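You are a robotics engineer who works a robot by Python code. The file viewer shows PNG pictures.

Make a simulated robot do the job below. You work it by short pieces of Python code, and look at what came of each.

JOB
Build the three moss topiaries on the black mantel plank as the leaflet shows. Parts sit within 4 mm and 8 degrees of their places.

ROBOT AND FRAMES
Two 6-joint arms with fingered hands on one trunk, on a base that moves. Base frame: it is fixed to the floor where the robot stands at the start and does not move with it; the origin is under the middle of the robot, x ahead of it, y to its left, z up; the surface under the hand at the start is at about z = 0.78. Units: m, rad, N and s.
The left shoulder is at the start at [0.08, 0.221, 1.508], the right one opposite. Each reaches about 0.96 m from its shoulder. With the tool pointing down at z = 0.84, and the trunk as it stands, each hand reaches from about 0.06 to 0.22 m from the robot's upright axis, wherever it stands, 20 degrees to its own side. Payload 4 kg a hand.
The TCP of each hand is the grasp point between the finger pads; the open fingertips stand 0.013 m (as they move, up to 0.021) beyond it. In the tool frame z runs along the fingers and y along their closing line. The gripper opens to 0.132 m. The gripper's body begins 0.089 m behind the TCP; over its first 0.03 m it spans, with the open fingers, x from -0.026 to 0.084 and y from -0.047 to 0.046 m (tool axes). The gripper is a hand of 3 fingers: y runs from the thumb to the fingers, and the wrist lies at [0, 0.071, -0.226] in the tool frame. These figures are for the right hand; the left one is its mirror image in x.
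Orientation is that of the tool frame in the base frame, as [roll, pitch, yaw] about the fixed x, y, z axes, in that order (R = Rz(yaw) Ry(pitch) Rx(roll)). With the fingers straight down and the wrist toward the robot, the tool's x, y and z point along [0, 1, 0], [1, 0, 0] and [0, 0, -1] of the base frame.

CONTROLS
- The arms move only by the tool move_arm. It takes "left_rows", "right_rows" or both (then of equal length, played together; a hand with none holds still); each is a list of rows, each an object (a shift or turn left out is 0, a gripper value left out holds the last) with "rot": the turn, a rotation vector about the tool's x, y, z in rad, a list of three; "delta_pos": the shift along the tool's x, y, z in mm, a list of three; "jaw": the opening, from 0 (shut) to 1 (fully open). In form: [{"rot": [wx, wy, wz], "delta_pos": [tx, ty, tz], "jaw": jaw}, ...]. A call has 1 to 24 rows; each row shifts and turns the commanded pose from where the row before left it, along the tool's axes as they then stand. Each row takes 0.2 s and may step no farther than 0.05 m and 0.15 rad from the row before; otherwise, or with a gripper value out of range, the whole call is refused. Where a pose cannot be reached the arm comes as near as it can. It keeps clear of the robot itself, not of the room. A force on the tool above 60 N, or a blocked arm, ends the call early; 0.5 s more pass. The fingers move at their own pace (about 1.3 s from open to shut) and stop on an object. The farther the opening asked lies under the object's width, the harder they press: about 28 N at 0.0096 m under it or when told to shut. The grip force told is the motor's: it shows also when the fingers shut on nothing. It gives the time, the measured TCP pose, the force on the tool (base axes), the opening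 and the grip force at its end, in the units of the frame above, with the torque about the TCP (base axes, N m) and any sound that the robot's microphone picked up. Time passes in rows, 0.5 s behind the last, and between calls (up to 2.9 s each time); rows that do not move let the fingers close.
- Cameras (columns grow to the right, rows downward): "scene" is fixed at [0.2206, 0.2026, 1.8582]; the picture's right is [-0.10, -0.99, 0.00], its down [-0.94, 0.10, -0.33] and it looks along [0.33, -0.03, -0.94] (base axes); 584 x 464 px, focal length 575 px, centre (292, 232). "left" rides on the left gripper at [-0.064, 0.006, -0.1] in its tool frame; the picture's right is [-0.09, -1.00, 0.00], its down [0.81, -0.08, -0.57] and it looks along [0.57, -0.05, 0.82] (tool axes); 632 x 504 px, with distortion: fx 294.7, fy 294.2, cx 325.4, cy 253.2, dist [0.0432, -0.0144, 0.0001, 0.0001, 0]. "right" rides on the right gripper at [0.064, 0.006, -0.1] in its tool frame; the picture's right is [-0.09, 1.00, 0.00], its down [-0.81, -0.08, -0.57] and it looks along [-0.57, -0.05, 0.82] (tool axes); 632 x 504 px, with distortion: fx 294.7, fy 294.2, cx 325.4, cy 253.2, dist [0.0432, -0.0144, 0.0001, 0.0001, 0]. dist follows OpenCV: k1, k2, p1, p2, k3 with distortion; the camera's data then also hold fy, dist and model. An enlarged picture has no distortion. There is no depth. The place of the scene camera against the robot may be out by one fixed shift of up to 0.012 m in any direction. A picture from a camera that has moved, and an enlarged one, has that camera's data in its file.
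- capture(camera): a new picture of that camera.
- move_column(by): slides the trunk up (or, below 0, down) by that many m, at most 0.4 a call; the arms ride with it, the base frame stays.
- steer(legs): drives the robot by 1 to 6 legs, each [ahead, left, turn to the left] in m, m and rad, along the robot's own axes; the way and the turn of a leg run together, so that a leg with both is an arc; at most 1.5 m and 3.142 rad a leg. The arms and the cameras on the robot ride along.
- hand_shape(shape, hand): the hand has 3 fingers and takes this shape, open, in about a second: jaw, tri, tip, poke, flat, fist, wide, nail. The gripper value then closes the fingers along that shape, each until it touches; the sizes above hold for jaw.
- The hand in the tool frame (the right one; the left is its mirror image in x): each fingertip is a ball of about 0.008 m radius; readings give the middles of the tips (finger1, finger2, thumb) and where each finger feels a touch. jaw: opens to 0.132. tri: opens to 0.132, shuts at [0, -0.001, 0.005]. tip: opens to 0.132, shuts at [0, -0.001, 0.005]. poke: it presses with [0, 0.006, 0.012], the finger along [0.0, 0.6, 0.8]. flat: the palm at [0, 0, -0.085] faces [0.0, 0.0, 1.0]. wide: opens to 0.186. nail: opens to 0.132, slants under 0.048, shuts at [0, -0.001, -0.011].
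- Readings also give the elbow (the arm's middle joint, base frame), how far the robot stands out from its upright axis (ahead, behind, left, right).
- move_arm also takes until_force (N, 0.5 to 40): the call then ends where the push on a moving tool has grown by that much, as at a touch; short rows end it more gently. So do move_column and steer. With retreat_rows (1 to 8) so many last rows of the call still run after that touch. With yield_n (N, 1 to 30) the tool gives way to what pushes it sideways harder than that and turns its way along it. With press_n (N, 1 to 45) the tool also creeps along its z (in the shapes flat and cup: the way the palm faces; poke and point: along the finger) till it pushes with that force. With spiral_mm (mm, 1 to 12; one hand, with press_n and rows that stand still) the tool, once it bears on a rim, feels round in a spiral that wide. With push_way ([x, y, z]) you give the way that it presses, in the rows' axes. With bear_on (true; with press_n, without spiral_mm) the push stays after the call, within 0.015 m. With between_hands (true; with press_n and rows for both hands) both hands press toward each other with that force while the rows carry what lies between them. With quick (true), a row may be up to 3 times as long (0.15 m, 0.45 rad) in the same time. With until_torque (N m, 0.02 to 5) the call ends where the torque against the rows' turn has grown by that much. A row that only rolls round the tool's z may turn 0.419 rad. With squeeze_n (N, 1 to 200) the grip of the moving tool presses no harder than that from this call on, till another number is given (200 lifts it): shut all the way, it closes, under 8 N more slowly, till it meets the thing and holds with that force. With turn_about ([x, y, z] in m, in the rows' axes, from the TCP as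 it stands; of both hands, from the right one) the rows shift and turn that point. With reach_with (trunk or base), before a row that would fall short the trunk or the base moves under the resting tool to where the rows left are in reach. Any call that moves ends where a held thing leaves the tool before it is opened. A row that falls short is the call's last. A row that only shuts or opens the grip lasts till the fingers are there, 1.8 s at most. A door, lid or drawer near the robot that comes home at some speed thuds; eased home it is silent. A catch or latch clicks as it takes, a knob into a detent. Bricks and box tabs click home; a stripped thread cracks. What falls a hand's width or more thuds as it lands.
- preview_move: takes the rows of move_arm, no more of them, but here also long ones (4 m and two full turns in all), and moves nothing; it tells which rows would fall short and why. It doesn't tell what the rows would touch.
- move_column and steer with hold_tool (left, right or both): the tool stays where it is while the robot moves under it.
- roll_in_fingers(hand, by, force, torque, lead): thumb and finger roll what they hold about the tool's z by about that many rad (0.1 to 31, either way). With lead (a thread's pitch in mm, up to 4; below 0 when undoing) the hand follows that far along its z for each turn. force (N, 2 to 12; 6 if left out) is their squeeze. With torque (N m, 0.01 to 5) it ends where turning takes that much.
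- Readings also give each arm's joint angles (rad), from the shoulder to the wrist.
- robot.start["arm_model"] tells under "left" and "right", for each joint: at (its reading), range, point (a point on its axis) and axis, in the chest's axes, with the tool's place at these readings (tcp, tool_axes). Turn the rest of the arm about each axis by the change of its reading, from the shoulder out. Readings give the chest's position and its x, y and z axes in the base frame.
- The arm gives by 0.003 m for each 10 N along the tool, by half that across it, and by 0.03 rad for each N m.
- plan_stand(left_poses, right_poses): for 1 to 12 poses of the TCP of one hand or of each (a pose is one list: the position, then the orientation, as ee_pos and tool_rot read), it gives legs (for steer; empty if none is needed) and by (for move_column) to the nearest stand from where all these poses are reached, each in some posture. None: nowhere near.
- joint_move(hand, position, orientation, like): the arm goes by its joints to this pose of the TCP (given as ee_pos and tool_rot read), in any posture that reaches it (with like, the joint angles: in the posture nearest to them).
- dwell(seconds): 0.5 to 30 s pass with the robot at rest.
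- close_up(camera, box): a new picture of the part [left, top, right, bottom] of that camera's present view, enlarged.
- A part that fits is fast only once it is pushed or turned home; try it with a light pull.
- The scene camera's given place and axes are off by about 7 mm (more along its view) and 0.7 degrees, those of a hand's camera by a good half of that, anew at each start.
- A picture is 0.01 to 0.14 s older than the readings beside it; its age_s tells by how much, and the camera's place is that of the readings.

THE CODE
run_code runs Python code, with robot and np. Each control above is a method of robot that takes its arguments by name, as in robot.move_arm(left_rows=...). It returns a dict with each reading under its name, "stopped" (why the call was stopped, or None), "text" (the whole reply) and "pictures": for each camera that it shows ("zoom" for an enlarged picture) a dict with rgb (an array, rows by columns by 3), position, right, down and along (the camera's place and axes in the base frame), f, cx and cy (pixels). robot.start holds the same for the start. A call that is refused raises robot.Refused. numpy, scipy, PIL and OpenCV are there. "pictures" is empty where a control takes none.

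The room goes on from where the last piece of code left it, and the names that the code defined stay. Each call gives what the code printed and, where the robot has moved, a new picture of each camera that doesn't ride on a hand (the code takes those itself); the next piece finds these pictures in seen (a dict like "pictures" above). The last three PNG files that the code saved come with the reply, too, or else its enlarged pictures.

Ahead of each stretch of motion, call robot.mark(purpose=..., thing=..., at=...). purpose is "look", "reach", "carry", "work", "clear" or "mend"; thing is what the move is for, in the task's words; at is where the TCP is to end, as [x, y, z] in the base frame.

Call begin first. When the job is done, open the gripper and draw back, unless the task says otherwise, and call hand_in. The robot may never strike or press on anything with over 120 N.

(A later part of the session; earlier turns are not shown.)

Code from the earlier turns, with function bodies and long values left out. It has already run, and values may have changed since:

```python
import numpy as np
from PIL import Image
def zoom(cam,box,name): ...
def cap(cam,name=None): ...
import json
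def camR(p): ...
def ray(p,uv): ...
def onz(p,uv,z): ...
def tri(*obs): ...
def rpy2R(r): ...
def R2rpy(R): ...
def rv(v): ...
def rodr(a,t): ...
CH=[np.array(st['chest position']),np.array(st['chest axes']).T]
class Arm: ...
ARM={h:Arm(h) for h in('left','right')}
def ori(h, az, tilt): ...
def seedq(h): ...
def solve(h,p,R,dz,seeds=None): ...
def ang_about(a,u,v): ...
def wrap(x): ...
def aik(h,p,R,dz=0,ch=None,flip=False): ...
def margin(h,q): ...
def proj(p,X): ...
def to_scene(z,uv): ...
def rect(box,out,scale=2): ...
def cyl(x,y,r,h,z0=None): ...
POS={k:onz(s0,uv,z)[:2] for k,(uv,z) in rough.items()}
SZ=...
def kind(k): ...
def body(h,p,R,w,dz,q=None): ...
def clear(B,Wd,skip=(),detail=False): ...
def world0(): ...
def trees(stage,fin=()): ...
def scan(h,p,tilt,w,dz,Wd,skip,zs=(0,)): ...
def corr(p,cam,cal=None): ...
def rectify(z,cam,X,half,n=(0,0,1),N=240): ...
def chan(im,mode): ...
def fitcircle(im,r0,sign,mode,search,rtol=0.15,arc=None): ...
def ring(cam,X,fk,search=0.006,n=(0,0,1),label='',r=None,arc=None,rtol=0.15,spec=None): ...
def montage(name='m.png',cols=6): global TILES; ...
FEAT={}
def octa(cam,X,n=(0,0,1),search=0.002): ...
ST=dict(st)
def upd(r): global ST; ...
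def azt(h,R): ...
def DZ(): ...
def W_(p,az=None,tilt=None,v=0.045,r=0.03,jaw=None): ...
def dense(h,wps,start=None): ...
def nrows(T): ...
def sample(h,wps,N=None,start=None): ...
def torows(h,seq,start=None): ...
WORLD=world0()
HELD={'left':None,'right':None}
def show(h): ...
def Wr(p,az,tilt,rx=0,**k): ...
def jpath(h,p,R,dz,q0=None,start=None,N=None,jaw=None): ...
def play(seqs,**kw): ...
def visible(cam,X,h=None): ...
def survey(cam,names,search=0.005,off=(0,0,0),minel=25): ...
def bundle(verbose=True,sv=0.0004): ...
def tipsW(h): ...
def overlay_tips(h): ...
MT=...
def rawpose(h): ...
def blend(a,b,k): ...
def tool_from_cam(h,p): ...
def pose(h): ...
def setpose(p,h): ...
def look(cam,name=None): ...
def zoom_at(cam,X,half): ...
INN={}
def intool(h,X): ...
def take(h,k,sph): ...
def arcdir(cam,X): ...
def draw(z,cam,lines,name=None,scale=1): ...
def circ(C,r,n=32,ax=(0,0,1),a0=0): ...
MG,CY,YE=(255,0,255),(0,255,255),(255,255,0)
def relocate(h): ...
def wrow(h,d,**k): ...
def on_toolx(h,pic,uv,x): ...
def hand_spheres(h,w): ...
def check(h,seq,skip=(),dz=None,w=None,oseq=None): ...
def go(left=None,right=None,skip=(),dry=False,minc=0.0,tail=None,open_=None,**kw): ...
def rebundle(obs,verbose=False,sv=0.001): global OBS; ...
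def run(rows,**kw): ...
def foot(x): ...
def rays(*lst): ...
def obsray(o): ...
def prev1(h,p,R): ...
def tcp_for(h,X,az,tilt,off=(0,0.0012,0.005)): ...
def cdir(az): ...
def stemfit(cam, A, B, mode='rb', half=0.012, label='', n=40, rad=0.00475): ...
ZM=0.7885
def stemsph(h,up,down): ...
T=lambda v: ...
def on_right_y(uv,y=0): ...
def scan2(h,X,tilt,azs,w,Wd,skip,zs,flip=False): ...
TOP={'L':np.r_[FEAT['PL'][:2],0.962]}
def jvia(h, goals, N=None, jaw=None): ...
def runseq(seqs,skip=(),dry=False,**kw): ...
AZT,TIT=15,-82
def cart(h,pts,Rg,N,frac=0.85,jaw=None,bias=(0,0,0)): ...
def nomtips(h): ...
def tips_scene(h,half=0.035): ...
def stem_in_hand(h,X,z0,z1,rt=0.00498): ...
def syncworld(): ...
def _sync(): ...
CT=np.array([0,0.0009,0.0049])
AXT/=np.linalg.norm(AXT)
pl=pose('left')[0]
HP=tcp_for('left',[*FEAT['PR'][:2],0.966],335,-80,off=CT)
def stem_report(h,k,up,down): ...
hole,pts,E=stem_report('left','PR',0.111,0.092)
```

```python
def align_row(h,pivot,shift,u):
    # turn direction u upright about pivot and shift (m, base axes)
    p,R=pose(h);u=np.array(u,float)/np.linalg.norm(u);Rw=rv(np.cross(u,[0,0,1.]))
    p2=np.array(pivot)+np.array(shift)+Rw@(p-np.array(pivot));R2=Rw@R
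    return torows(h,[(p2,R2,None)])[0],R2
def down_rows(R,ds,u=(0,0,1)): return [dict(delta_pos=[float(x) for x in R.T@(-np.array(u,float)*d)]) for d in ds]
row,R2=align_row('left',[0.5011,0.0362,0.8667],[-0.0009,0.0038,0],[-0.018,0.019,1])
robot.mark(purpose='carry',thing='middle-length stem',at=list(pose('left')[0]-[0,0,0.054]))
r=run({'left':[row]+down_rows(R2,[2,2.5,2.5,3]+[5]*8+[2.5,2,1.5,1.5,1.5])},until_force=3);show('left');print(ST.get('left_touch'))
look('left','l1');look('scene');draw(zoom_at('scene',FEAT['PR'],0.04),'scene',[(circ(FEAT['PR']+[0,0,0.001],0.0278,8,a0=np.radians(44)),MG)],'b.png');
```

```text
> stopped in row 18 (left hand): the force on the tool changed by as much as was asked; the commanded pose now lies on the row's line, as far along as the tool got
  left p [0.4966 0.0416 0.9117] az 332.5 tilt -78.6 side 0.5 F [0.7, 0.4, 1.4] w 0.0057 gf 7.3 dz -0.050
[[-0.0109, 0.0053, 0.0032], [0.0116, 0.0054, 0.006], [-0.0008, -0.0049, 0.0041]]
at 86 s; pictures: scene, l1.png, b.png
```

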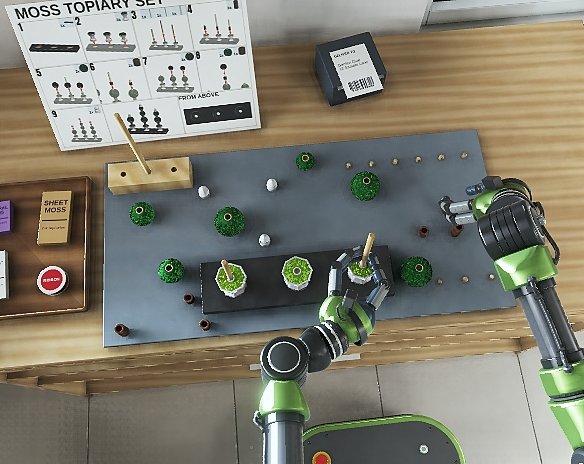

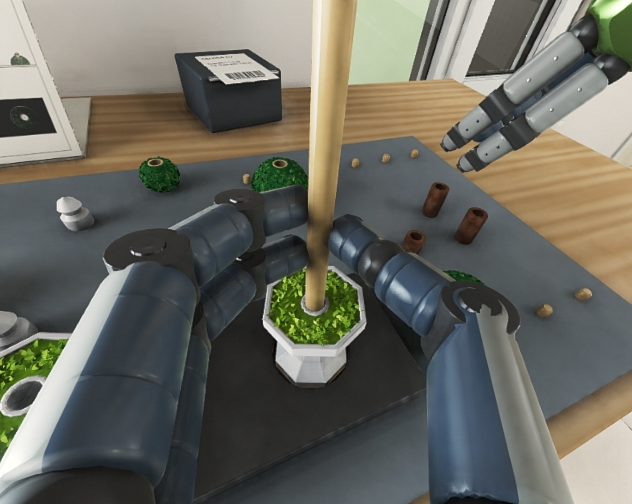

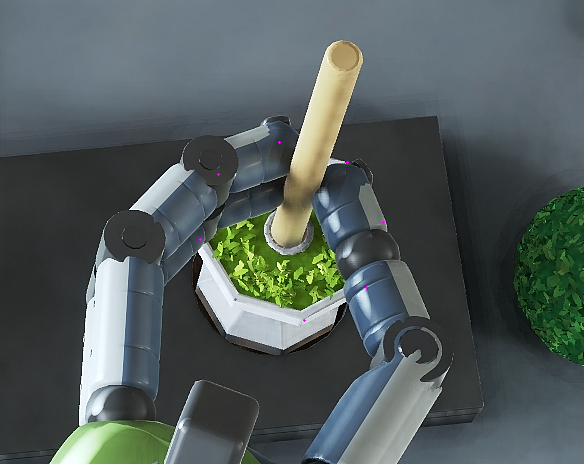

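```python
HELD['left']=None;TOP['R']=np.r_[FEAT['PR'][:2],1.021];WORLD['DR']=cyl(*FEAT['PR'][:2],0.006,0.21,0.811)
pl=pose('left')[0];FEAT['dL']=np.array([0.7445,0.427,1.048]);GL=tcp_for('left',[*FEAT['dL'][:2],0.887],AZT,-84,off=(0,0.0008,0.0053))
robot.mark(purpose='reach',thing='long stem',at=list(GL))
go(left=[W_(pl-cdir(333)*0.035+[0,0,0.012],v=0.018,r=0.012),W_([0.48,0.14,1.01],345,-80,r=0.04),W_([0.63,0.36,1.01],10,-82,r=0.05),W_(GL-cdir(AZT)*0.02+[0,0,0.002],AZT,-84,jaw=0.02)],open_=0.028)
look('left','l1');look('scene')
for z0,z1 in((0.83,0.865),(0.87,0.905),(0.905,0.94)):
    A,B,f=stem_in_hand('left',FEAT['dL'],z0,z1);print((A+B)/2,f['r'],intool('left',(A+B)/2))
montage('a.png')
```

```text
left: 16 rows, joint margin (0.56, 15), max dq 0.26, clearance (0.0078, 'DR', 2, 0), other arm 0.143
  left p [0.7204 0.4193 0.89  ] az 15.5 tilt -84.0 side -0.0 F [0.4, 0.1, -0.8] w 0.0188 gf 0.1 dz -0.050
    innov mm [ 0.5 -1.2  1.6]
[0.7456 0.4285 0.8461] 0.004920498820572563 [41.2228  2.0562 31.7662]
[0.7468 0.4287 0.8858] 0.0048702978958608265 [ 1.6162  1.9427 28.8248]
[0.7456 0.4284 0.922 ] 0.004920496295309925 [-34.2673   1.8873  23.8237]
at 92 s; pictures: scene, l1.png, a.png
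```

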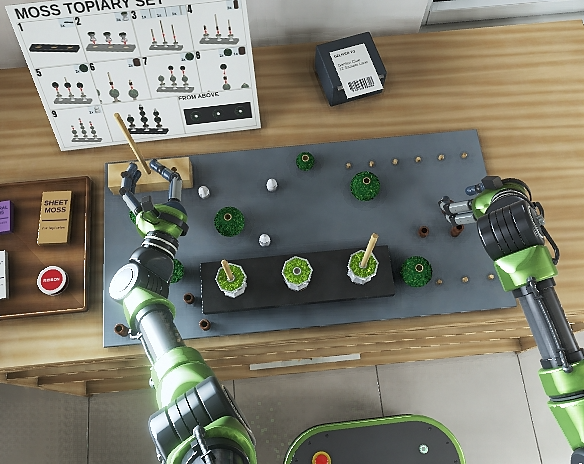

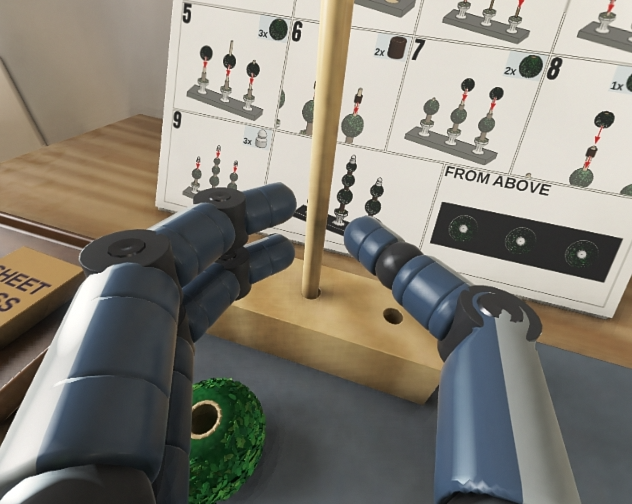

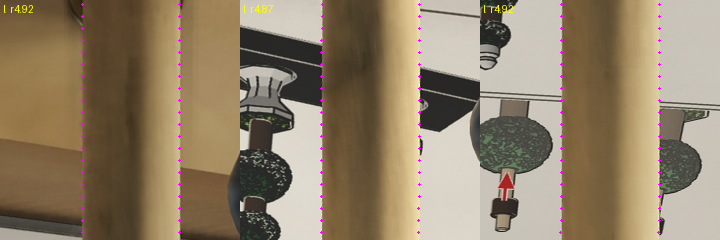

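```python
X=np.array([0.7450,0.4283,0.887]);GL=tcp_for('left',X,15.5,-84,off=(0,0.0008,0.0053))
go(left=[W_(GL,15.5,-84,v=0.012)],skip=('dL',),tail=[{'jaw':0}],squeeze_n=7);print(ST['left_fingertips'],ST.get('left_touch'))
look('left','l1');pts=[]
for z0,z1 in((0.83,0.87),(0.905,0.94)):
    A,B,f=stem_in_hand('left',X,z0,z1,rt=0.00494);pts.append(intool('left',(A+B)/2));print((A+B)/2,f['r'],pts[-1])
montage('a.png')
```

```text
left: 3 rows, joint margin (-1.0, 2), max dq 0.14, clearance (0.0369, 'mbA', 31, 1), other arm 0.339
  preview: left hand would fall short: row 3 (row 3: the arm is stretched; short by 0.003 m and 0.0 rad; the last pose is in reach with the trunk moved by -0.1 m; with reach_with the robot looks for a place from which the rows are in reach)
Traceback (most recent call last):
  File "code83", line 3, in <module>
    go(left=[W_(GL,15.5,-84,v=0.012)],skip=('dL',),tail=[{'jaw':0}],squeeze_n=7);print(ST['left_fingertips'],ST.get('left_touch'))
    ~~^^^^^^^^^^^^^^^^^^^^^^^^^^^^^^^^^^^^^^^^^^^^^^^^^^^^^^^^^^^^^^^^^^^^^^^^^^
  File "code45", line 29, in go
    assert 'every row is in reach' in t
           ^^^^^^^^^^^^^^^^^^^^^^^^^^^^
AssertionError
at 92 s; pictures: scene
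```

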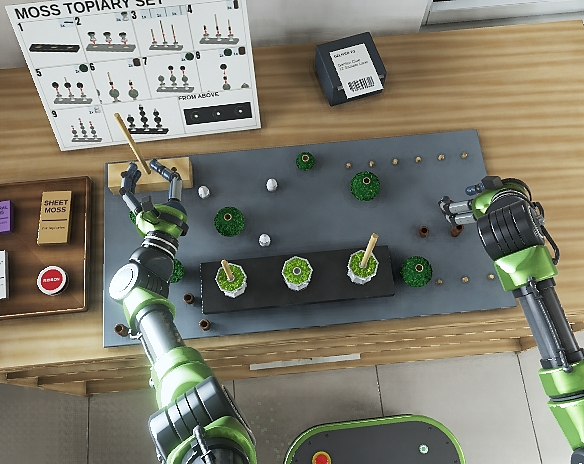

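```python
X=np.array([0.7450,0.4283,0.909]);GL=tcp_for('left',X,15.5,-84,off=(0,0.0008,0.0053))
robot.mark(purpose='reach',thing='long stem',at=list(GL))
go(left=[W_(GL,15.5,-84,v=0.014)],skip=('dL',),tail=[{'jaw':0}],squeeze_n=7);print(ST['left_fingertips'],ST.get('left_touch'))
look('left','l1');pts=[]
for z0,z1 in((0.85,0.89),(0.927,0.962)):
    A,B,f=stem_in_hand('left',X,z0,z1,rt=0.00494);pts.append(intool('left',(A+B)/2));print((A+B)/2,f['r'],pts[-1])
montage('a.png')
```

```text
left: 4 rows, joint margin (0.59, 0), max dq 0.02, clearance (0.0424, 'mbA', 31, 0), other arm 0.337
  left p [0.7402 0.4262 0.9094] az 15.6 tilt -84.0 side -0.0 F [0.2, 0.5, 0.5] w 0.006 gf 7.2 dz -0.050
    innov mm [ 0.5  0.4 -1.5]
[[-0.0122, 0.0112, 0.0053], [0.0119, 0.0123, 0.005], [-0.0009, -0.0108, 0.0035]] [[-0.0112, 0.0047, 0.0027], [0.0115, 0.0062, 0.0055], [0.0005, -0.0046, 0.0029]]
[0.7453 0.4288 0.8696] 0.0049205041000559314 [39.0025  1.1856  9.7445]
[0.7416 0.428  0.9458] 0.005121339010288544 [-36.4459   1.3915  -2.0226]
at 94 s; pictures: scene, l1.png, a.png
```

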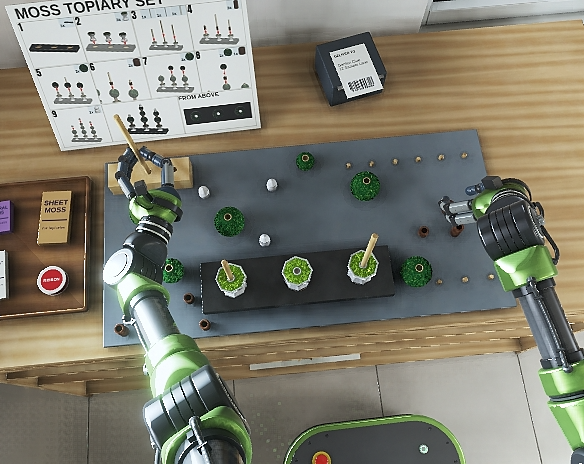

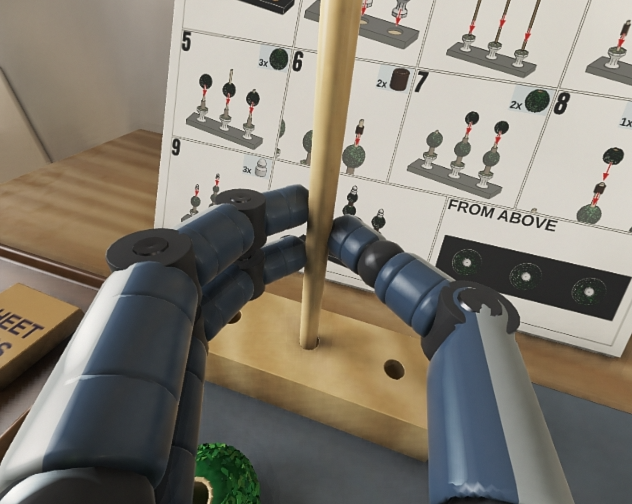

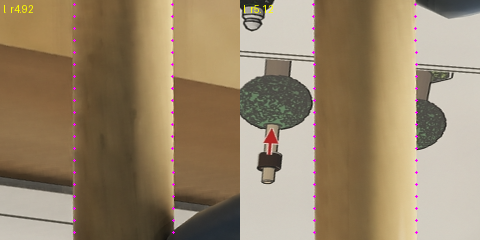

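```python
CT=np.array([0,0.0013,0.0038]);AXT=np.array([np.cos(np.radians(8.8)),-0.003,np.sin(np.radians(8.8))])
take('left','dL',[(*(CT+AXT*t),0.005) for t in np.linspace(-0.134,0.117,20)])
pl=pose('left')[0];HP=tcp_for('left',[*FEAT['PM'][:2],0.992],348,-81.2,off=CT)
robot.mark(purpose='carry',thing='long stem',at=list(HP))
go(left=[W_(pl+[-0.002,0,0.055],r=0.01,v=0.02),W_([0.69,0.37,1.02],10,-81.2,r=0.04),W_([0.545,0.19,1.015],350,-81.2,r=0.03),W_(HP,348,-81.2,v=0.025)],skip=('block','mat'))
print(ST['left_fingertips'],ST.get('left_touch'));look('left','l1');look('scene')
hole,pts,E=stem_report('left','PM',0.139,0.121)
```

```text
left: 14 rows, joint margin (0.67, 12), max dq 0.24, clearance (0.0085, 'TM', 67, 13), other arm 0.223
  left p [0.4977 0.1585 0.9927] az 347.9 tilt -81.1 side 0.0 F [0.3, -0.6, -0.5] w 0.0052 gf 7.1 dz -0.050
    innov mm [1.  0.6 0.5]
[[-0.0125, 0.0095, 0.0045], [0.0119, 0.0123, 0.005], [-0.0009, -0.0108, 0.0035]] [[-0.0113, 0.0046, 0.0031], [0.0124, 0.0047, 0.0062], [0.0001, -0.0047, 0.0028]]
ring [0.5023 0.1602 0.8613] map [0.5013 0.1588 0.8613] 0.007511304699940164 0.7000000000000001
stem [0.5007 0.1607 0.8947] r 5.082 [96.5564  2.2854 16.9425]
stem [0.5013 0.1596 0.9575] r 5.039 [34.4317  1.4284  8.0625]
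stem [0.5017 0.1585 1.0284] r 5.007 [-35.7175   0.4647  -2.2509]
top (scene) [0.5019 0.1555 1.1311] pred [0.5026 0.1595 1.1311] grip [0.5024 0.1592 0.9921]
E [0.5021 0.159  0.8711]
at 97 s; pictures: scene, l1.png, a.png, b.png
```

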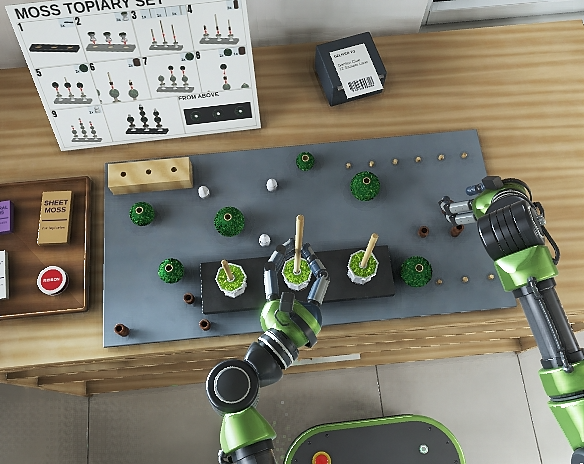

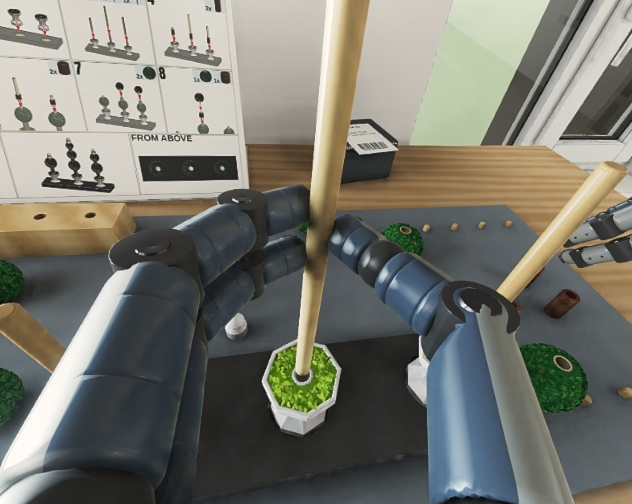

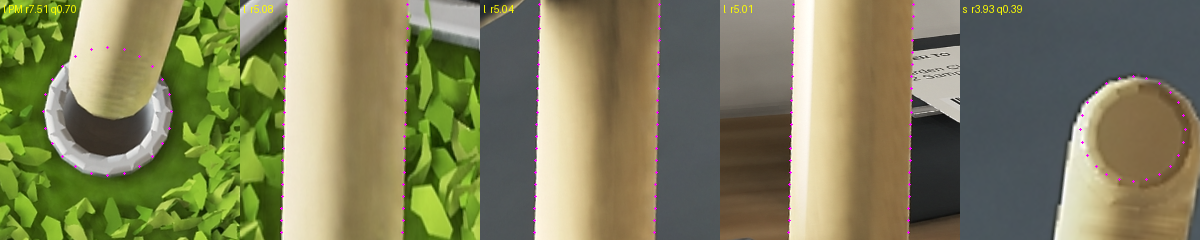

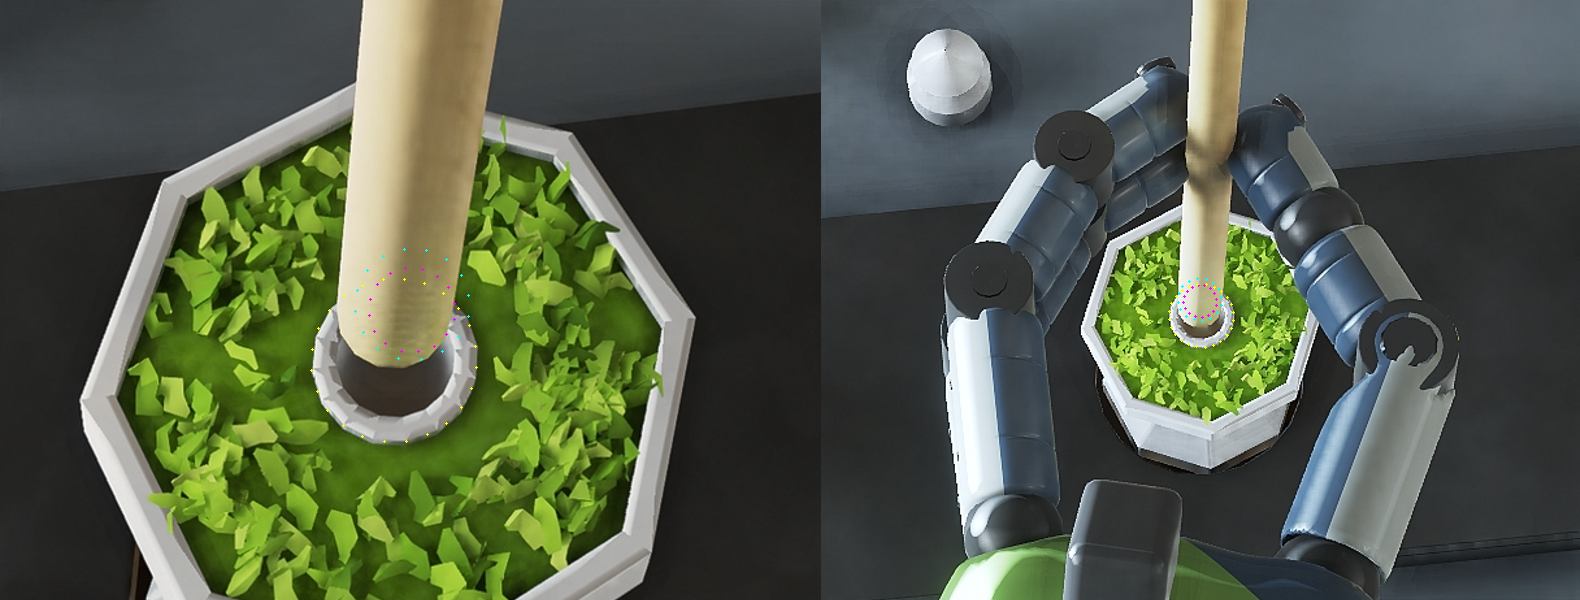

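```python
row,R2=align_row('left',[0.5015,0.1608,0.871],[0.0009,-0.0005,-0.003],[0.007,-0.017,1])
robot.mark(purpose='carry',thing='long stem',at=list(pose('left')[0]-[0,0,0.06]))
r=run({'left':[row]+down_rows(R2,[3,2.5,2.5,3]+[5]*8+[3,2,1.5,1.5,1.5])},until_force=3);show('left');print(ST.get('left_touch'))
look('left');look('scene');draw(zoom_at('scene',FEAT['PM'],0.04),'scene',[(circ(FEAT['PM']+[0,0,0.001],0.0278,8,a0=np.radians(44)),MG)],'b.png');
```

```text
> stopped in row 18 (left hand): the force on the tool changed by as much as was asked; the commanded pose now lies on the row's line, as far along as the tool got
  left p [0.4988 0.1599 0.9321] az 354.3 tilt -81.6 side -0.9 F [0.2, -0.3, 1.0] w 0.0053 gf 7.3 dz -0.050
[[-0.0111, 0.0062, 0.0022], [0.0124, 0.0053, 0.0049], [-0.0005, -0.0045, 0.003]]
at 101 s; pictures: scene, b.png
```

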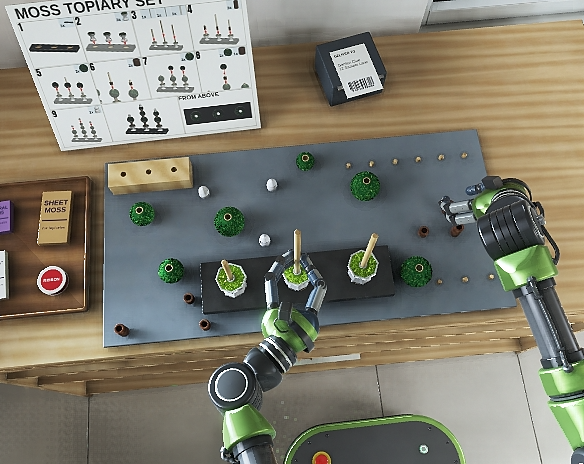

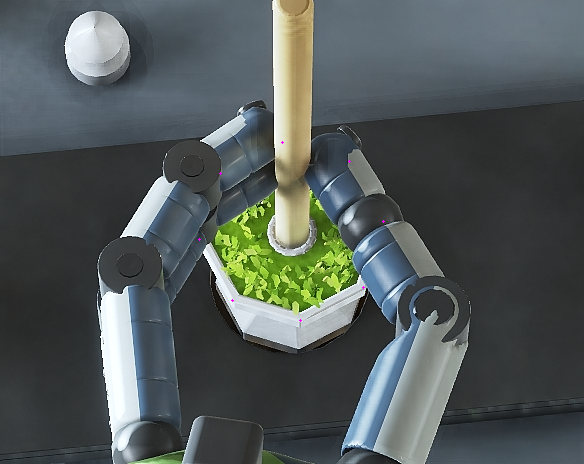

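```python
HELD['left']=None;TOP['M']=np.r_[FEAT['PM'][:2],1.071];WORLD['DM']=cyl(*FEAT['PM'][:2],0.006,0.26,0.811);WORLD['mat']=[('box',(0.39,-0.4,0.7),(1.0,0.8,ZM))]
print(FEAT['slL'])
scan2('left',FEAT['slL'],-70,(350,0,15,30,45),0.036,WORLD,('slL',),(0.8085,0.9))
scan2('left',FEAT['PM'],-70,(335,345,355,5),0.02,WORLD,('DM',),(0.882,1.10))
for az in(345,355,5):print(prev1('left',tcp_for('left',[*FEAT['PM'][:2],1.10],az,-70),ori('left',az,-70))[:200])
print('right, from above');scan2('right',FEAT['slR1'],0,(180,195,210,225),0.036,WORLD,('slR1',),(0.815,))
scan2('right',FEAT['slR2'],0,(225,240,255,270),0.036,WORLD,('slR2','slR1'),(0.815,))
scan2('right',FEAT['PR'],0,(240,255,270),0.036,WORLD,('DR',),(0.937,1.06))
scan2('right',FEAT['PL'],0,(255,270,285,300),0.036,WORLD,('DL',),(0.888,1.0))
```

```text
[0.441  0.4899 0.8233]
-70 350  | [ 0.71  1.06 -1.82 -0.48] (0.0007, 'mat', 0) | [ 1.25  1.17 -1.99 -0.13] (0.0922, 'mat', 0)
-70 0  | [ 0.92  1.17 -1.71 -0.36] (0.0007, 'mat', 0) | [ 1.38  1.23 -1.83 -0.05] (0.0922, 'mat', 0)
-70 15  | [ 1.13  1.32 -1.47 -0.24] (0.0007, 'mat', 0) | [ 1.54  1.3  -1.55  0.04] (0.0922, 'mat', 0)
-70 30  | [ 1.26  1.48 -1.14 -0.19] (0.0007, 'mat', 0) | [ 1.65  1.36 -1.19  0.11] (0.0922, 'mat', 0)
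-70 45  | [ 1.33  1.73 -0.73 -0.22] (0.0007, 'mat', 0) | [ 1.71  1.42 -0.73  0.19] (0.0922, 'mat', 0)
-70 335  | [ 1.56  1.33 -1.45  0.  ] (0.0012, 'TM', 0) | [ 2.23  1.3  -1.62  0.62] (0.1165, 'DR', 5)
-70 345  | [ 1.63  1.39 -1.2   0.04] (0.0012, 'TM', 0) | [ 2.3   1.2  -1.38  0.68] (0.1127, 'DR', 8)
-70 355  | [ 1.67  1.46 -0.89  0.07] (0.0012, 'TM', 0) | [ 2.35  1.06 -1.1   0.79] (0.1092, 'DR', 8)
-70 5  | [ 1.69  1.55 -0.55  0.09] (0.0012, 'TM', 0) | [ 2.37  0.8  -0.82  1.02] (0.1064, 'DR', 11)
every row is in reach
every row is in reach
every row is in reach
right, from above
0 180  | [ 0.87 -0.67 -1.58 -1.26] (0.0185, 'mat', 0)
0 195  | [ 0.98 -0.7  -1.45 -1.48] (0.0185, 'mat', 0)
0 210  | [ 1.08 -0.7  -1.31 -1.71] (0.0163, 'slR2', 0)
0 225  | [ 1.16 -0.64 -1.16 -1.96] (0.0088, 'slR2', 3)
0 225  | [ 1.36 -0.63 -1.21 -1.99] (0.0185, 'mat', 0)
0 240  | [ 1.41 -0.52 -1.06 -2.26] (0.0185, 'mat', 0)
0 255  | [ 1.45 -0.35 -0.94 -2.58] (0.0185, 'mat', 0)
0 270  | [ 1.47 -0.12 -0.88 -2.96] (0.0185, 'mat', 0)
0 240  | [ 1.64 -0.64 -1.59 -2.04] (0.0675, 'TR', 0) | [ 1.86 -0.68 -1.85 -2.25] (0.0799, 'DM', 7)
0 255  | [ 1.7  -0.54 -1.45 -2.27] (0.0675, 'TR', 0) | [ 1.91 -0.55 -1.74 -2.44] (0.0896, 'DM', 7)
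0 270  | [ 1.74 -0.4  -1.33 -2.52] (0.0671, 'DM', 27) | [ 1.96 -0.39 -1.65 -2.66] (0.0973, 'DM', 1)
0 255  | [ 0.56 -0.71 -1.2  -1.7 ] (0.0185, 'TL', 0) | [ 1.01 -0.65 -1.5  -1.95] (0.0469, 'DM', 29)
0 270  | [ 0.74 -0.63 -1.1  -1.99] (0.0185, 'TL', 0) | [ 1.11 -0.56 -1.38 -2.2 ] (0.041, 'DM', 29)
0 285  | [ 0.85 -0.5  -0.98 -2.3 ] (0.0185, 'TL', 0) | [ 1.19 -0.43 -1.28 -2.46] (0.0432, 'DM', 29)
0 300  | [ 0.92 -0.31 -0.9  -2.64] (0.0185, 'TL', 0) | [ 1.24 -0.26 -1.21 -2.74] (0.0528, 'DM', 29)
at 101 s; pictures: scene
```

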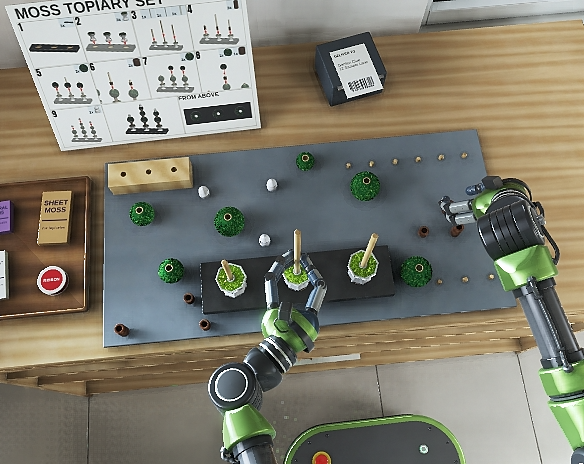

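```python
pl=pose('left')[0];X=FEAT['slL'];Y=FEAT['slR1']
GS=tcp_for('left',[X[0],X[1],0.8088],18,-70,off=(0,0.001,0.005))
robot.mark(purpose='reach',thing='long sleeves',at=list(GS))
go(left=[W_(pl-cdir(354)*0.055+[0,0,-0.003],v=0.022,r=0.025),W_([0.43,0.33,0.91],8,-72,r=0.06,jaw=0.036),W_(GS-cdir(18)*0.016+[0,0,0.028],18,-70)],
   right=[W_([Y[0],Y[1],0.848],205,0,jaw=0.036)],open_={'left':0.028})
look('left','l1');look('right','r1');look('scene')
obL=survey('left',['slL','ssA','mbA','mbB'],0.003,minel=15);obR=survey('right',['slR1','slR2','ssC'],0.003);montage('a.png')
```

```text
left: 12 rows, joint margin (0.53, 9), max dq 0.16, clearance (0.0088, 'DM', 1, 0), other arm 0.235
  right: 12 rows, joint margin (0.58, 11), max dq 0.06, clearance (0.0167, 'slR1', 2, 11), other arm 0.224
  pose differs from the plan right
  pose differs from the plan left
  > left hand out of reach, approached as far as the arm can: row 3 (row 3: the arm would meet the robot's body; short by 0.01 m and 0.0 rad)
  left p [0.477  0.1618 0.9307] az 355.9 tilt -81.6 side -1.1 F [-1.0, -0.3, -0.5] w 0.0269 gf 0.1 dz -0.050
    innov mm [  55.4 -320.7   92.2]
  right p [ 0.6002 -0.1543  0.8778] az 207.2 tilt 25.8 side 0.2 F [-0.9, -0.6, -0.7] w 0.036 gf 0.0 dz -0.050
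    innov mm [-10.8  -0.8  29.8]
  right slR1 [ 0.6119 -0.1531  0.8233] d [0.8196 0.396 ] r 5.56 q 0.94
  right slR2 [ 0.5642 -0.1601  0.8233] d [0.9546 0.5179] r 5.57 q 0.96
  right ssC [ 0.5703 -0.0975  0.8062] d [1.0755 0.245 ] r 5.55 q 0.96
at 104 s; pictures: scene, l1.png, r1.png, a.png
```

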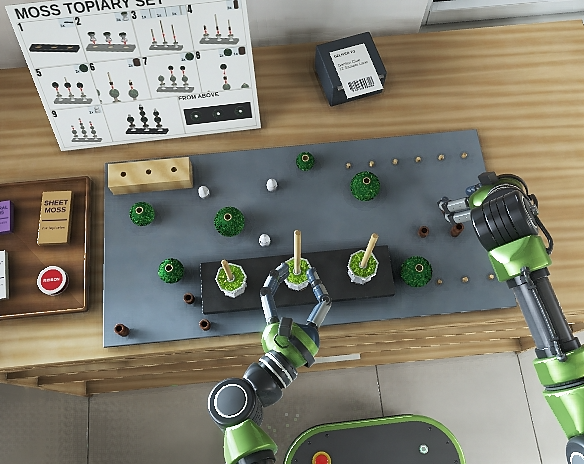

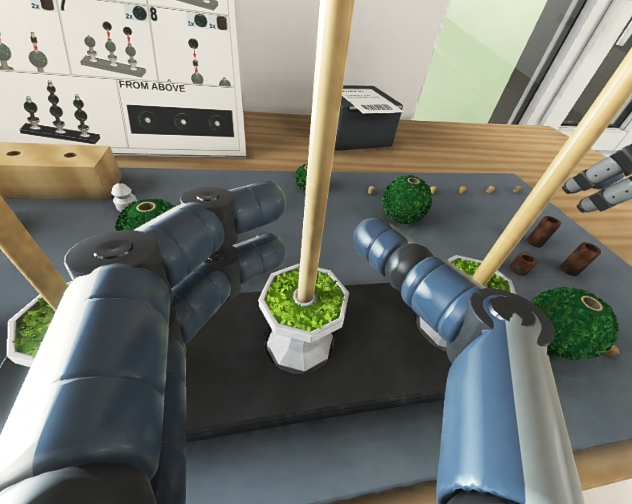

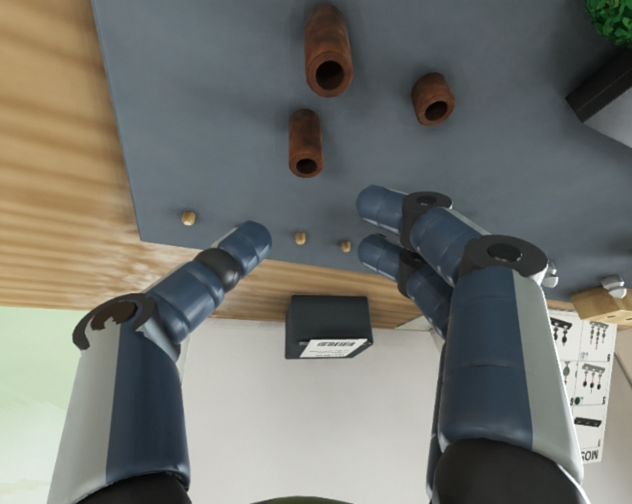

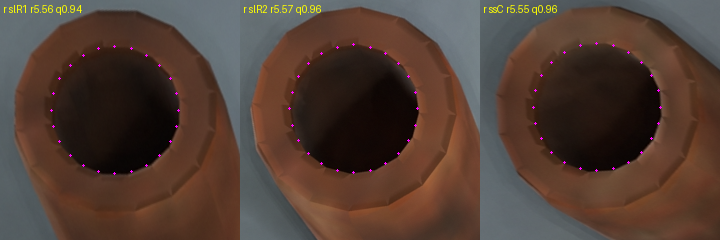

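```python
print(ST['left_elbow'],ST['left_joint angles'])
def go(left=None,right=None,skip=(),dry=False,minc=0.0,tail=None,open_=None,**kw):
    Wp={h:w for h,w in(('left',left),('right',right)) if w}
    N=max(nrows(dense(h,w)[1]) for h,w in Wp.items())
    op=open_ if isinstance(open_,dict) else ({h:open_ for h in Wp} if open_ else {})
    seqs={h:sample(h,w,N) for h,w in Wp.items()};rows={h:([{'jaw':op[h]/0.132} if h in op else {}] if op else [])+torows(h,s)+(tail or []) for h,s in seqs.items()};N=len(list(rows.values())[0])
    cs=[check(h,s,skip,w=op.get(h),oseq=seqs.get('left' if h=='right' else 'right')) for h,s in seqs.items()]
    t=robot.preview_move(**{h+'_rows':r[:24] for h,r in rows.items()})['text'];ok='every row is in reach' in t
    if dry or not ok:print('  preview:',t.split('\n')[0][:400])
    if dry:return ok and min(c[1] for c in cs)>minc
    assert ok and min(c[1] for c in cs)>minc and min(c[2] for c in cs)>0.005,'refused by my checks'
    n=int(np.ceil(N/np.ceil(N/24)))
    for i in range(0,N,n):
        r=run({h:x[i:i+n] for h,x in rows.items()},**kw)
        if r['stopped']:break
    for h in Wp: show(h);print('    innov mm',np.round(INN[h],1))
    return r
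pl=pose('left')[0]
for az in(18,30):
    GS=tcp_for('left',[X[0],X[1],0.8088],az,-70,off=(0,0.001,0.005))
    w1=[W_(pl+[-0.002,0.01,0.08],345,-72,v=0.03,r=0.03),W_([0.49,0.30,1.02],0,-70,r=0.05),W_([0.46,0.46,0.97],az,-70,r=0.05,jaw=0.036),W_(GS-cdir(az)*0.016+[0,0,0.028],az,-70)]
    go(left=w1,dry=True)
    print(prev1('left',GS,ori('left',az,-70))[:300])
```

```text
[-0.0314, 0.1911, 1.0987] [0.288, -0.414, 0.0, 1.684, 1.585, -1.19, -0.178]
  left: 14 rows, joint margin (0.5, 4), max dq 0.17, clearance (0.0128, 'DM', 2, 2), other arm 0.235
  preview: left hand would fall short: row 1, 2, 3, 4, 5, 6, 7, 8, 9, 10 (row 1: the arm would meet the robot's body; short by 0.015 m and 0.035 rad; another posture of the arm reaches the last pose; with reach_with the robot looks for a place from which the rows are in reach)
left hand would fall short: row 1, 2, 3, 4, 5, 6, 7 (row 1: the arm would meet the robot's body; short by 0.044 m and 0.07 rad; another posture of the arm reaches the last pose; with reach_with the robot looks for a place from which the rows are in reach)
  left: 14 rows, joint margin (0.5, 4), max dq 0.17, clearance (0.0129, 'DM', 2, 2), other arm 0.234
  preview: left hand would fall short: row 1, 2, 3, 4, 5, 6, 7, 8, 9, 10 (row 1: the arm would meet the robot's body; short by 0.015 m and 0.035 rad; another posture of the arm reaches the last pose; with reach_with the robot looks for a place from which the rows are in reach)
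left hand would fall short: row 1, 2, 3, 4, 5, 6, 7 (row 1: the arm would meet the robot's body; short by 0.043 m and 0.087 rad; another posture of the arm reaches the last pose; with reach_with the robot looks for a place from which the rows are in reach)
at 104 s; pictures: scene
```

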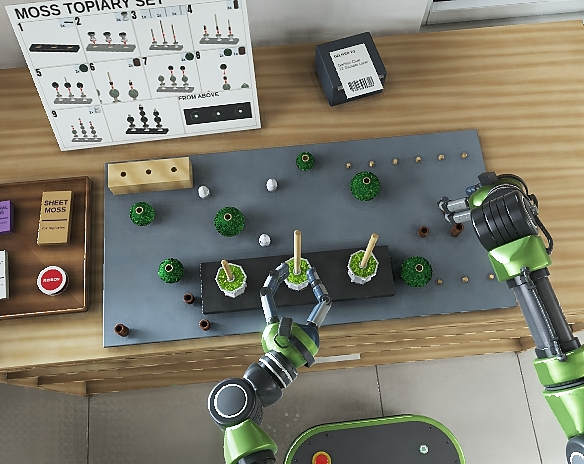

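```python
def elbow(h,p,R,dz=None):
    dz=DZ() if dz is None else dz;q=aik(h,p,R,dz)
    return None if q is None else ARM[h].fk(q,CH[0]+[0,0,dz])[2][2]
print(elbow('left',*pose('left')))
GS=tcp_for('left',[X[0],X[1],0.8088],5,-70,off=(0,0.001,0.005))
w1=[W_(pl+[0.0,0.012,0.045],335,-70,v=0.03,r=0.02),W_([0.505,0.24,1.01],335,-64,r=0.04),W_([0.51,0.44,1.0],352,-64,r=0.06,jaw=0.036),W_([0.45,0.49,0.88],5,-70,r=0.03),W_(GS-cdir(5)*0.012+[0,0,0.032],5,-70)]
print([round(float(elbow('left',a,b)[1]),3) for a,b,_ in sample('left',w1)]);go(left=w1,dry=True);print(elbow('left',GS,ori('left',5,-70)))
for az in(330,340):print([elbow('left',tcp_for('left',[*FEAT['PM'][:2],z_],az,-70),ori('left',az,-70)) for z_ in(0.882,1.0,1.1)])
```

```text
[-0.0305  0.1895  1.0975]
[0.187, 0.183, 0.183, 0.185, 0.192, 0.203, 0.213, 0.221, 0.233, 0.247, 0.253, 0.251, 0.248, 0.251, 0.254, 0.256]
  left: 16 rows, joint margin (0.15, 9), max dq 0.14, clearance (0.0128, 'slL', 0, 15), other arm 0.247
  preview: left hand would fall short: row 1, 2, 3, 4, 5, 6, 7, 8, 9, 10, 11, 12, 13, 14, 15, 16 (row 1: the arm would meet the robot's body; short by 0.006 m and 0.035 rad; another posture of the arm reaches the last pose; with reach_with the robot looks for a place from which the rows are in reach)
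[0.1079 0.2811 1.0845]
[array([0.0483, 0.209 , 1.0806]), array([0.0283, 0.2011, 1.0833]), array([0.0413, 0.2063, 1.0814])]
[array([0.0156, 0.2014, 1.0853]), array([-0.0064,  0.1944,  1.0904]), array([0.0051, 0.198 , 1.0876])]
at 104 s; pictures: scene
```

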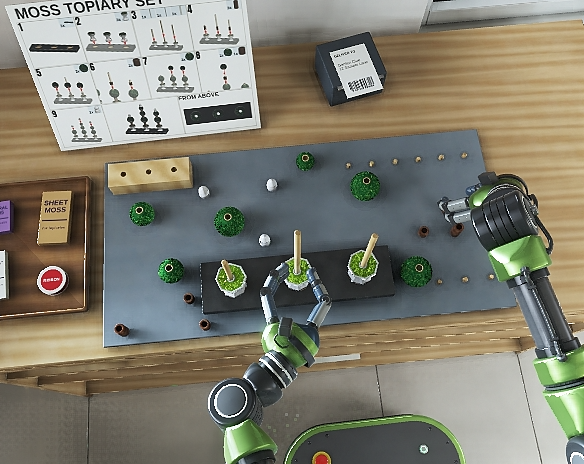

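```python
def score(h,ws,skip=(),w=None):
    s=sample(h,ws);m=9;c=9;e=9;w=w or ST[h+'_grip_width']
    for p,R,j in s:
        w=j or w;B,q=body(h,p,R,w,DZ())
        if q is None:return -1,-1,-1,99
        if HELD[h] is not None:B=np.r_[B,np.c_[p+HELD[h][:,:3]@R.T,HELD[h][:,3]]]
        m=min(m,margin(h,q));c=min(c,clear(B,WORLD,skip));e=min(e,abs(ARM[h].fk(q,CH[0]+[0,0,DZ()])[2][2][1]))
    return round(float(m),2),round(float(c),4),round(float(e),4),len(s)
res=[]
for az in(335,345,355):
  for ti in(-62,-52):
    for dy in(-0.004,0.004):
      for dz_ in(0.015,0.04):
        ws=[W_(pl+[0.0,dy,dz_],az,ti,v=0.03,r=0.01),W_([0.50,0.24,1.0],340,-55,r=0.04),W_([0.505,0.42,0.995],352,-60,r=0.06,jaw=0.036),W_([0.445,0.49,0.87],5,-70,r=0.03),W_(GS-cdir(5)*0.012+[0,0,0.032],5,-70)]
        res.append((score('left',ws),az,ti,dy,dz_,ws))
res.sort(key=lambda r:-r[0][2])
for r_ in res[:6]:print(r_[:5])
w1=res[0][5];go(left=w1,dry=True)
```

```text
((0.17, 0.0097, 0.1902, 16), 355, -52, -0.004, 0.015)
((0.16, 0.0099, 0.1899, 16), 355, -52, -0.004, 0.04)
((0.16, 0.0106, 0.1898, 15), 355, -62, -0.004, 0.04)
((0.16, 0.0094, 0.1897, 16), 355, -52, 0.004, 0.015)
((0.16, 0.0103, 0.1895, 15), 355, -62, -0.004, 0.015)
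((0.16, 0.0105, 0.1894, 16), 355, -52, 0.004, 0.04)
  left: 16 rows, joint margin (0.17, 9), max dq 0.30, clearance (0.0097, 'DM', 2, 5), other arm 0.224
  preview: every row is in reach
at 104 s; pictures: scene
```

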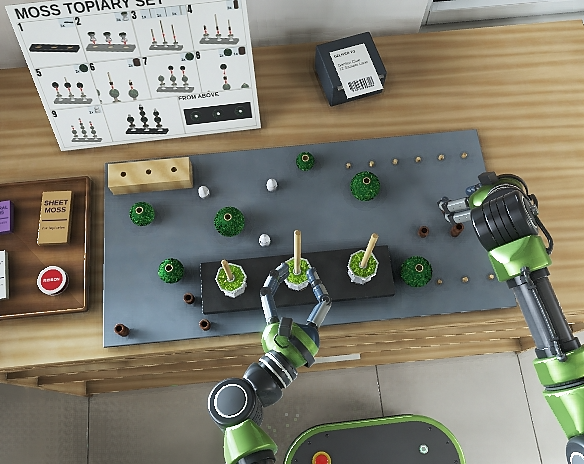

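```python
import re
def cmd_offset(h):
    t=robot.preview_move(**{h+'_rows':[{'delta_pos':[0,0,0]}]})['text'];l=[x for x in t.split('\n') if x.startswith(h+' fingertips')][0]
    F=np.array(json.loads(l[l.index('[['):]));return (F-tipsW(h)).mean(0)*1000
for h in MT:print(h,cmd_offset(h))
assert all(np.linalg.norm(cmd_offset(h))<3.5 for h in MT)
robot.mark(purpose='reach',thing='long sleeves',at=list(GS))
go(left=w1,right=[W_([Y[0],Y[1],0.846],205,0,jaw=0.036)])
look('left','l1');look('right','r1');look('scene')
obL=survey('left',['slL','ssA','mbA','mbB'],0.003,minel=15);obR=survey('right',['slR1','slR2','ssC'],0.003);montage('a.png')
```

```text
right [ 0.4624  2.0828 -1.418 ]
left [ 0.0198 -0.112   0.5996]
  left: 16 rows, joint margin (0.17, 9), max dq 0.30, clearance (0.0097, 'DM', 2, 5), other arm 0.217
  right: 16 rows, joint margin (0.58, 14), max dq 0.04, clearance (0.0153, 'slR1', 2, 15), other arm 0.210
  left p [0.4244 0.4876 0.8423] az 5.0 tilt -70.0 side 0.0 F [0.1, -0.5, -0.5] w 0.0353 gf 0.0 dz -0.050
    innov mm [-0.2  0.5 -0.7]
  right p [ 0.6111 -0.1532  0.846 ] az 205.0 tilt -0.0 side -0.0 F [-0.6, -0.1, 0.3] w 0.036 gf 0.0 dz -0.050
    innov mm [ 0.4  2.4 -0.3]
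  left slL [0.4403 0.4906 0.8233] d [-0.7026  0.7605] r 5.58 q 0.88
  left ssA [0.4878 0.3661 0.8062] d [-0.4965  1.009 ] r 5.58 q 0.90
  left mbA [0.5426 0.3953 0.8295] d [-0.2791  1.0217] r 7.18 q 0.84
  left mbB [0.6651 0.4475 0.8295] d [-0.1691  1.2398] r 7.17 q 0.82
  right slR1 [ 0.6113 -0.1544  0.8233] d [ 0.2485 -0.9525] r 5.60 q 0.77
  right slR2 [ 0.5633 -0.1616  0.8233] d [ 0.0335 -1.031 ] r 5.38 q 0.59
  right ssC [ 0.5696 -0.0988  0.8062] d [ 0.3801 -1.0541] r 5.58 q 0.97
at 108 s; pictures: scene, l1.png, r1.png, a.png
```

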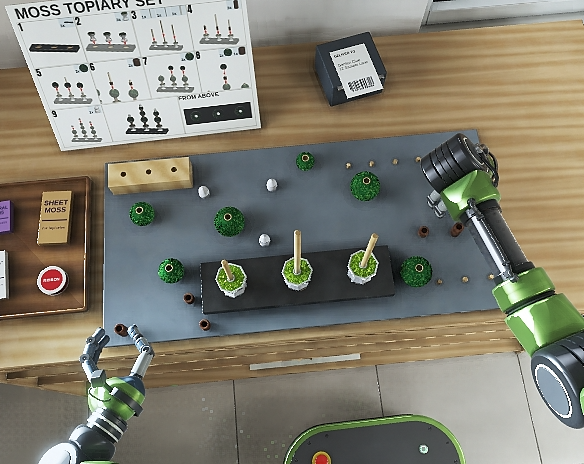

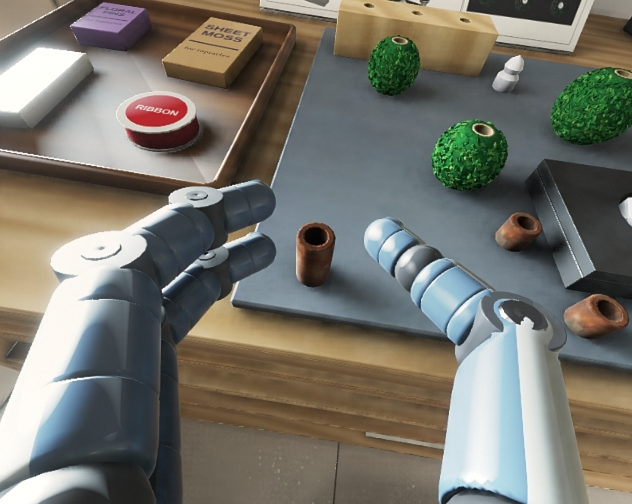

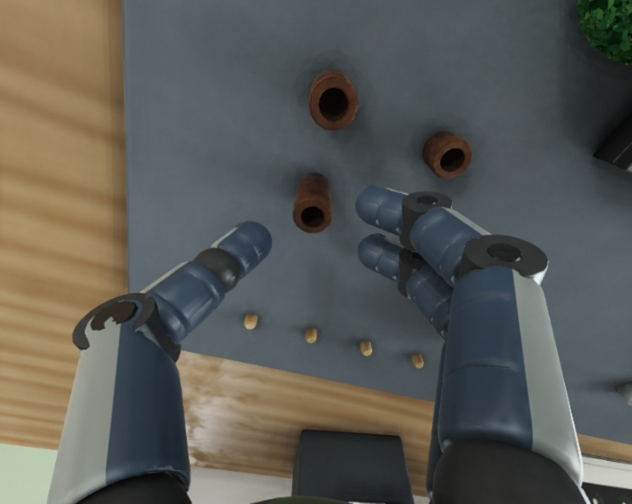

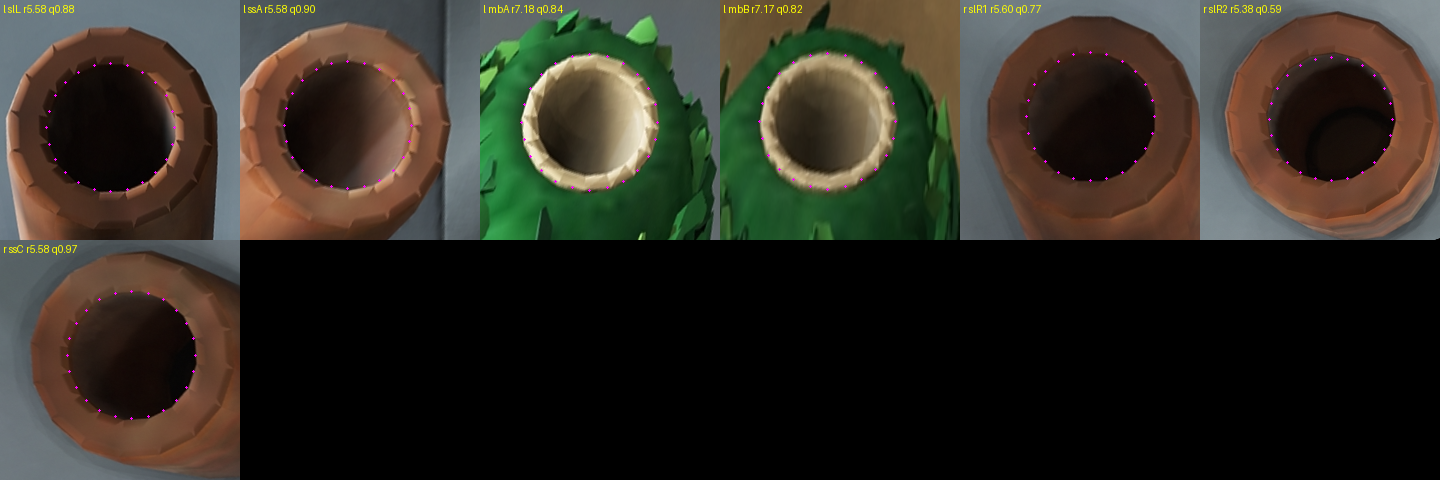

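```python
rebundle(obL+obR)
X=FEAT['slL'];Y=FEAT['slR1'];print(X,Y)
GS=tcp_for('left',[X[0],X[1],X[2]-0.0146],5,-70,off=(0,0.001,0.0052));GR=tcp_for('right',Y-[0,0,0.009],205,0,off=(0,0.003,0.0045))
go(left=[W_(GS,5,-70,v=0.012)],right=[W_(GR,205,0,v=0.012)],skip=('slL','slR1'),minc=-0.001,tail=[{'jaw':0}],squeeze_n=7)
for h,k in(('left','slL'),('right','slR1')):
    look(h,h[0]+'1');print(ST[h+'_fingertips'],ST.get(h+'_touch'));o=ring(h,FEAT[k],'slv',0.003,label=k);print(o['C']-FEAT[k],o['r'],intool(h,o['C']))
montage('a.png')
```

```text
relocate right [ 0.1  0.1  0.1 -0.2  0.7  0.1]
  relocate left [ 0.1  0.1 -0.8  0.3 -0.4 -0.3]
[0.4408 0.4901 0.8231] [ 0.6112 -0.1535  0.8231]
  left: 5 rows, joint margin (0.31, 0), max dq 0.06, clearance (0.0008, 'mat', 0, 4), other arm 0.320
  right: 5 rows, joint margin (0.59, 0), max dq 0.03, clearance (0.0171, 'mat', 0, 4), other arm 0.320
  left p [0.436  0.4887 0.8104] az 5.0 tilt -70.0 side 0.0 F [0.9, 0.3, 0.5] w 0.0148 gf 6.8 dz -0.050
    innov mm [0.3 0.3 1.5]
  right p [ 0.6125 -0.1562  0.8185] az 205.0 tilt -0.0 side -0.0 F [-0.5, -0.4, 0.2] w 0.0104 gf 7.2 dz -0.050
    innov mm [ 0.6  0.4 -1.4]
[[-0.0118, 0.0143, 0.0056], [0.0117, 0.0155, 0.0047], [-0.0004, -0.0159, 0.004]] [[-0.0105, 0.0081, 0.0032], [0.0102, 0.01, 0.0061], [0.0004, -0.0089, 0.0046]]
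[-0.0028 -0.0011  0.    ] 0.005337869305714009 [-12.5546   0.0485  -2.5108]
[[0.0118, 0.0113, 0.0049], [-0.0122, 0.0129, 0.0042], [0.0001, -0.0142, 0.0038]] [[0.0075, 0.007, 0.0044], [-0.0075, 0.0091, 0.0048], [0.0002, -0.0072, 0.0046]]
[0.0023 0.0002 0.    ] 0.005675566138297072 [-2.0852  2.2684 -4.614 ]
at 112 s; pictures: scene, l1.png, r1.png, a.png
```

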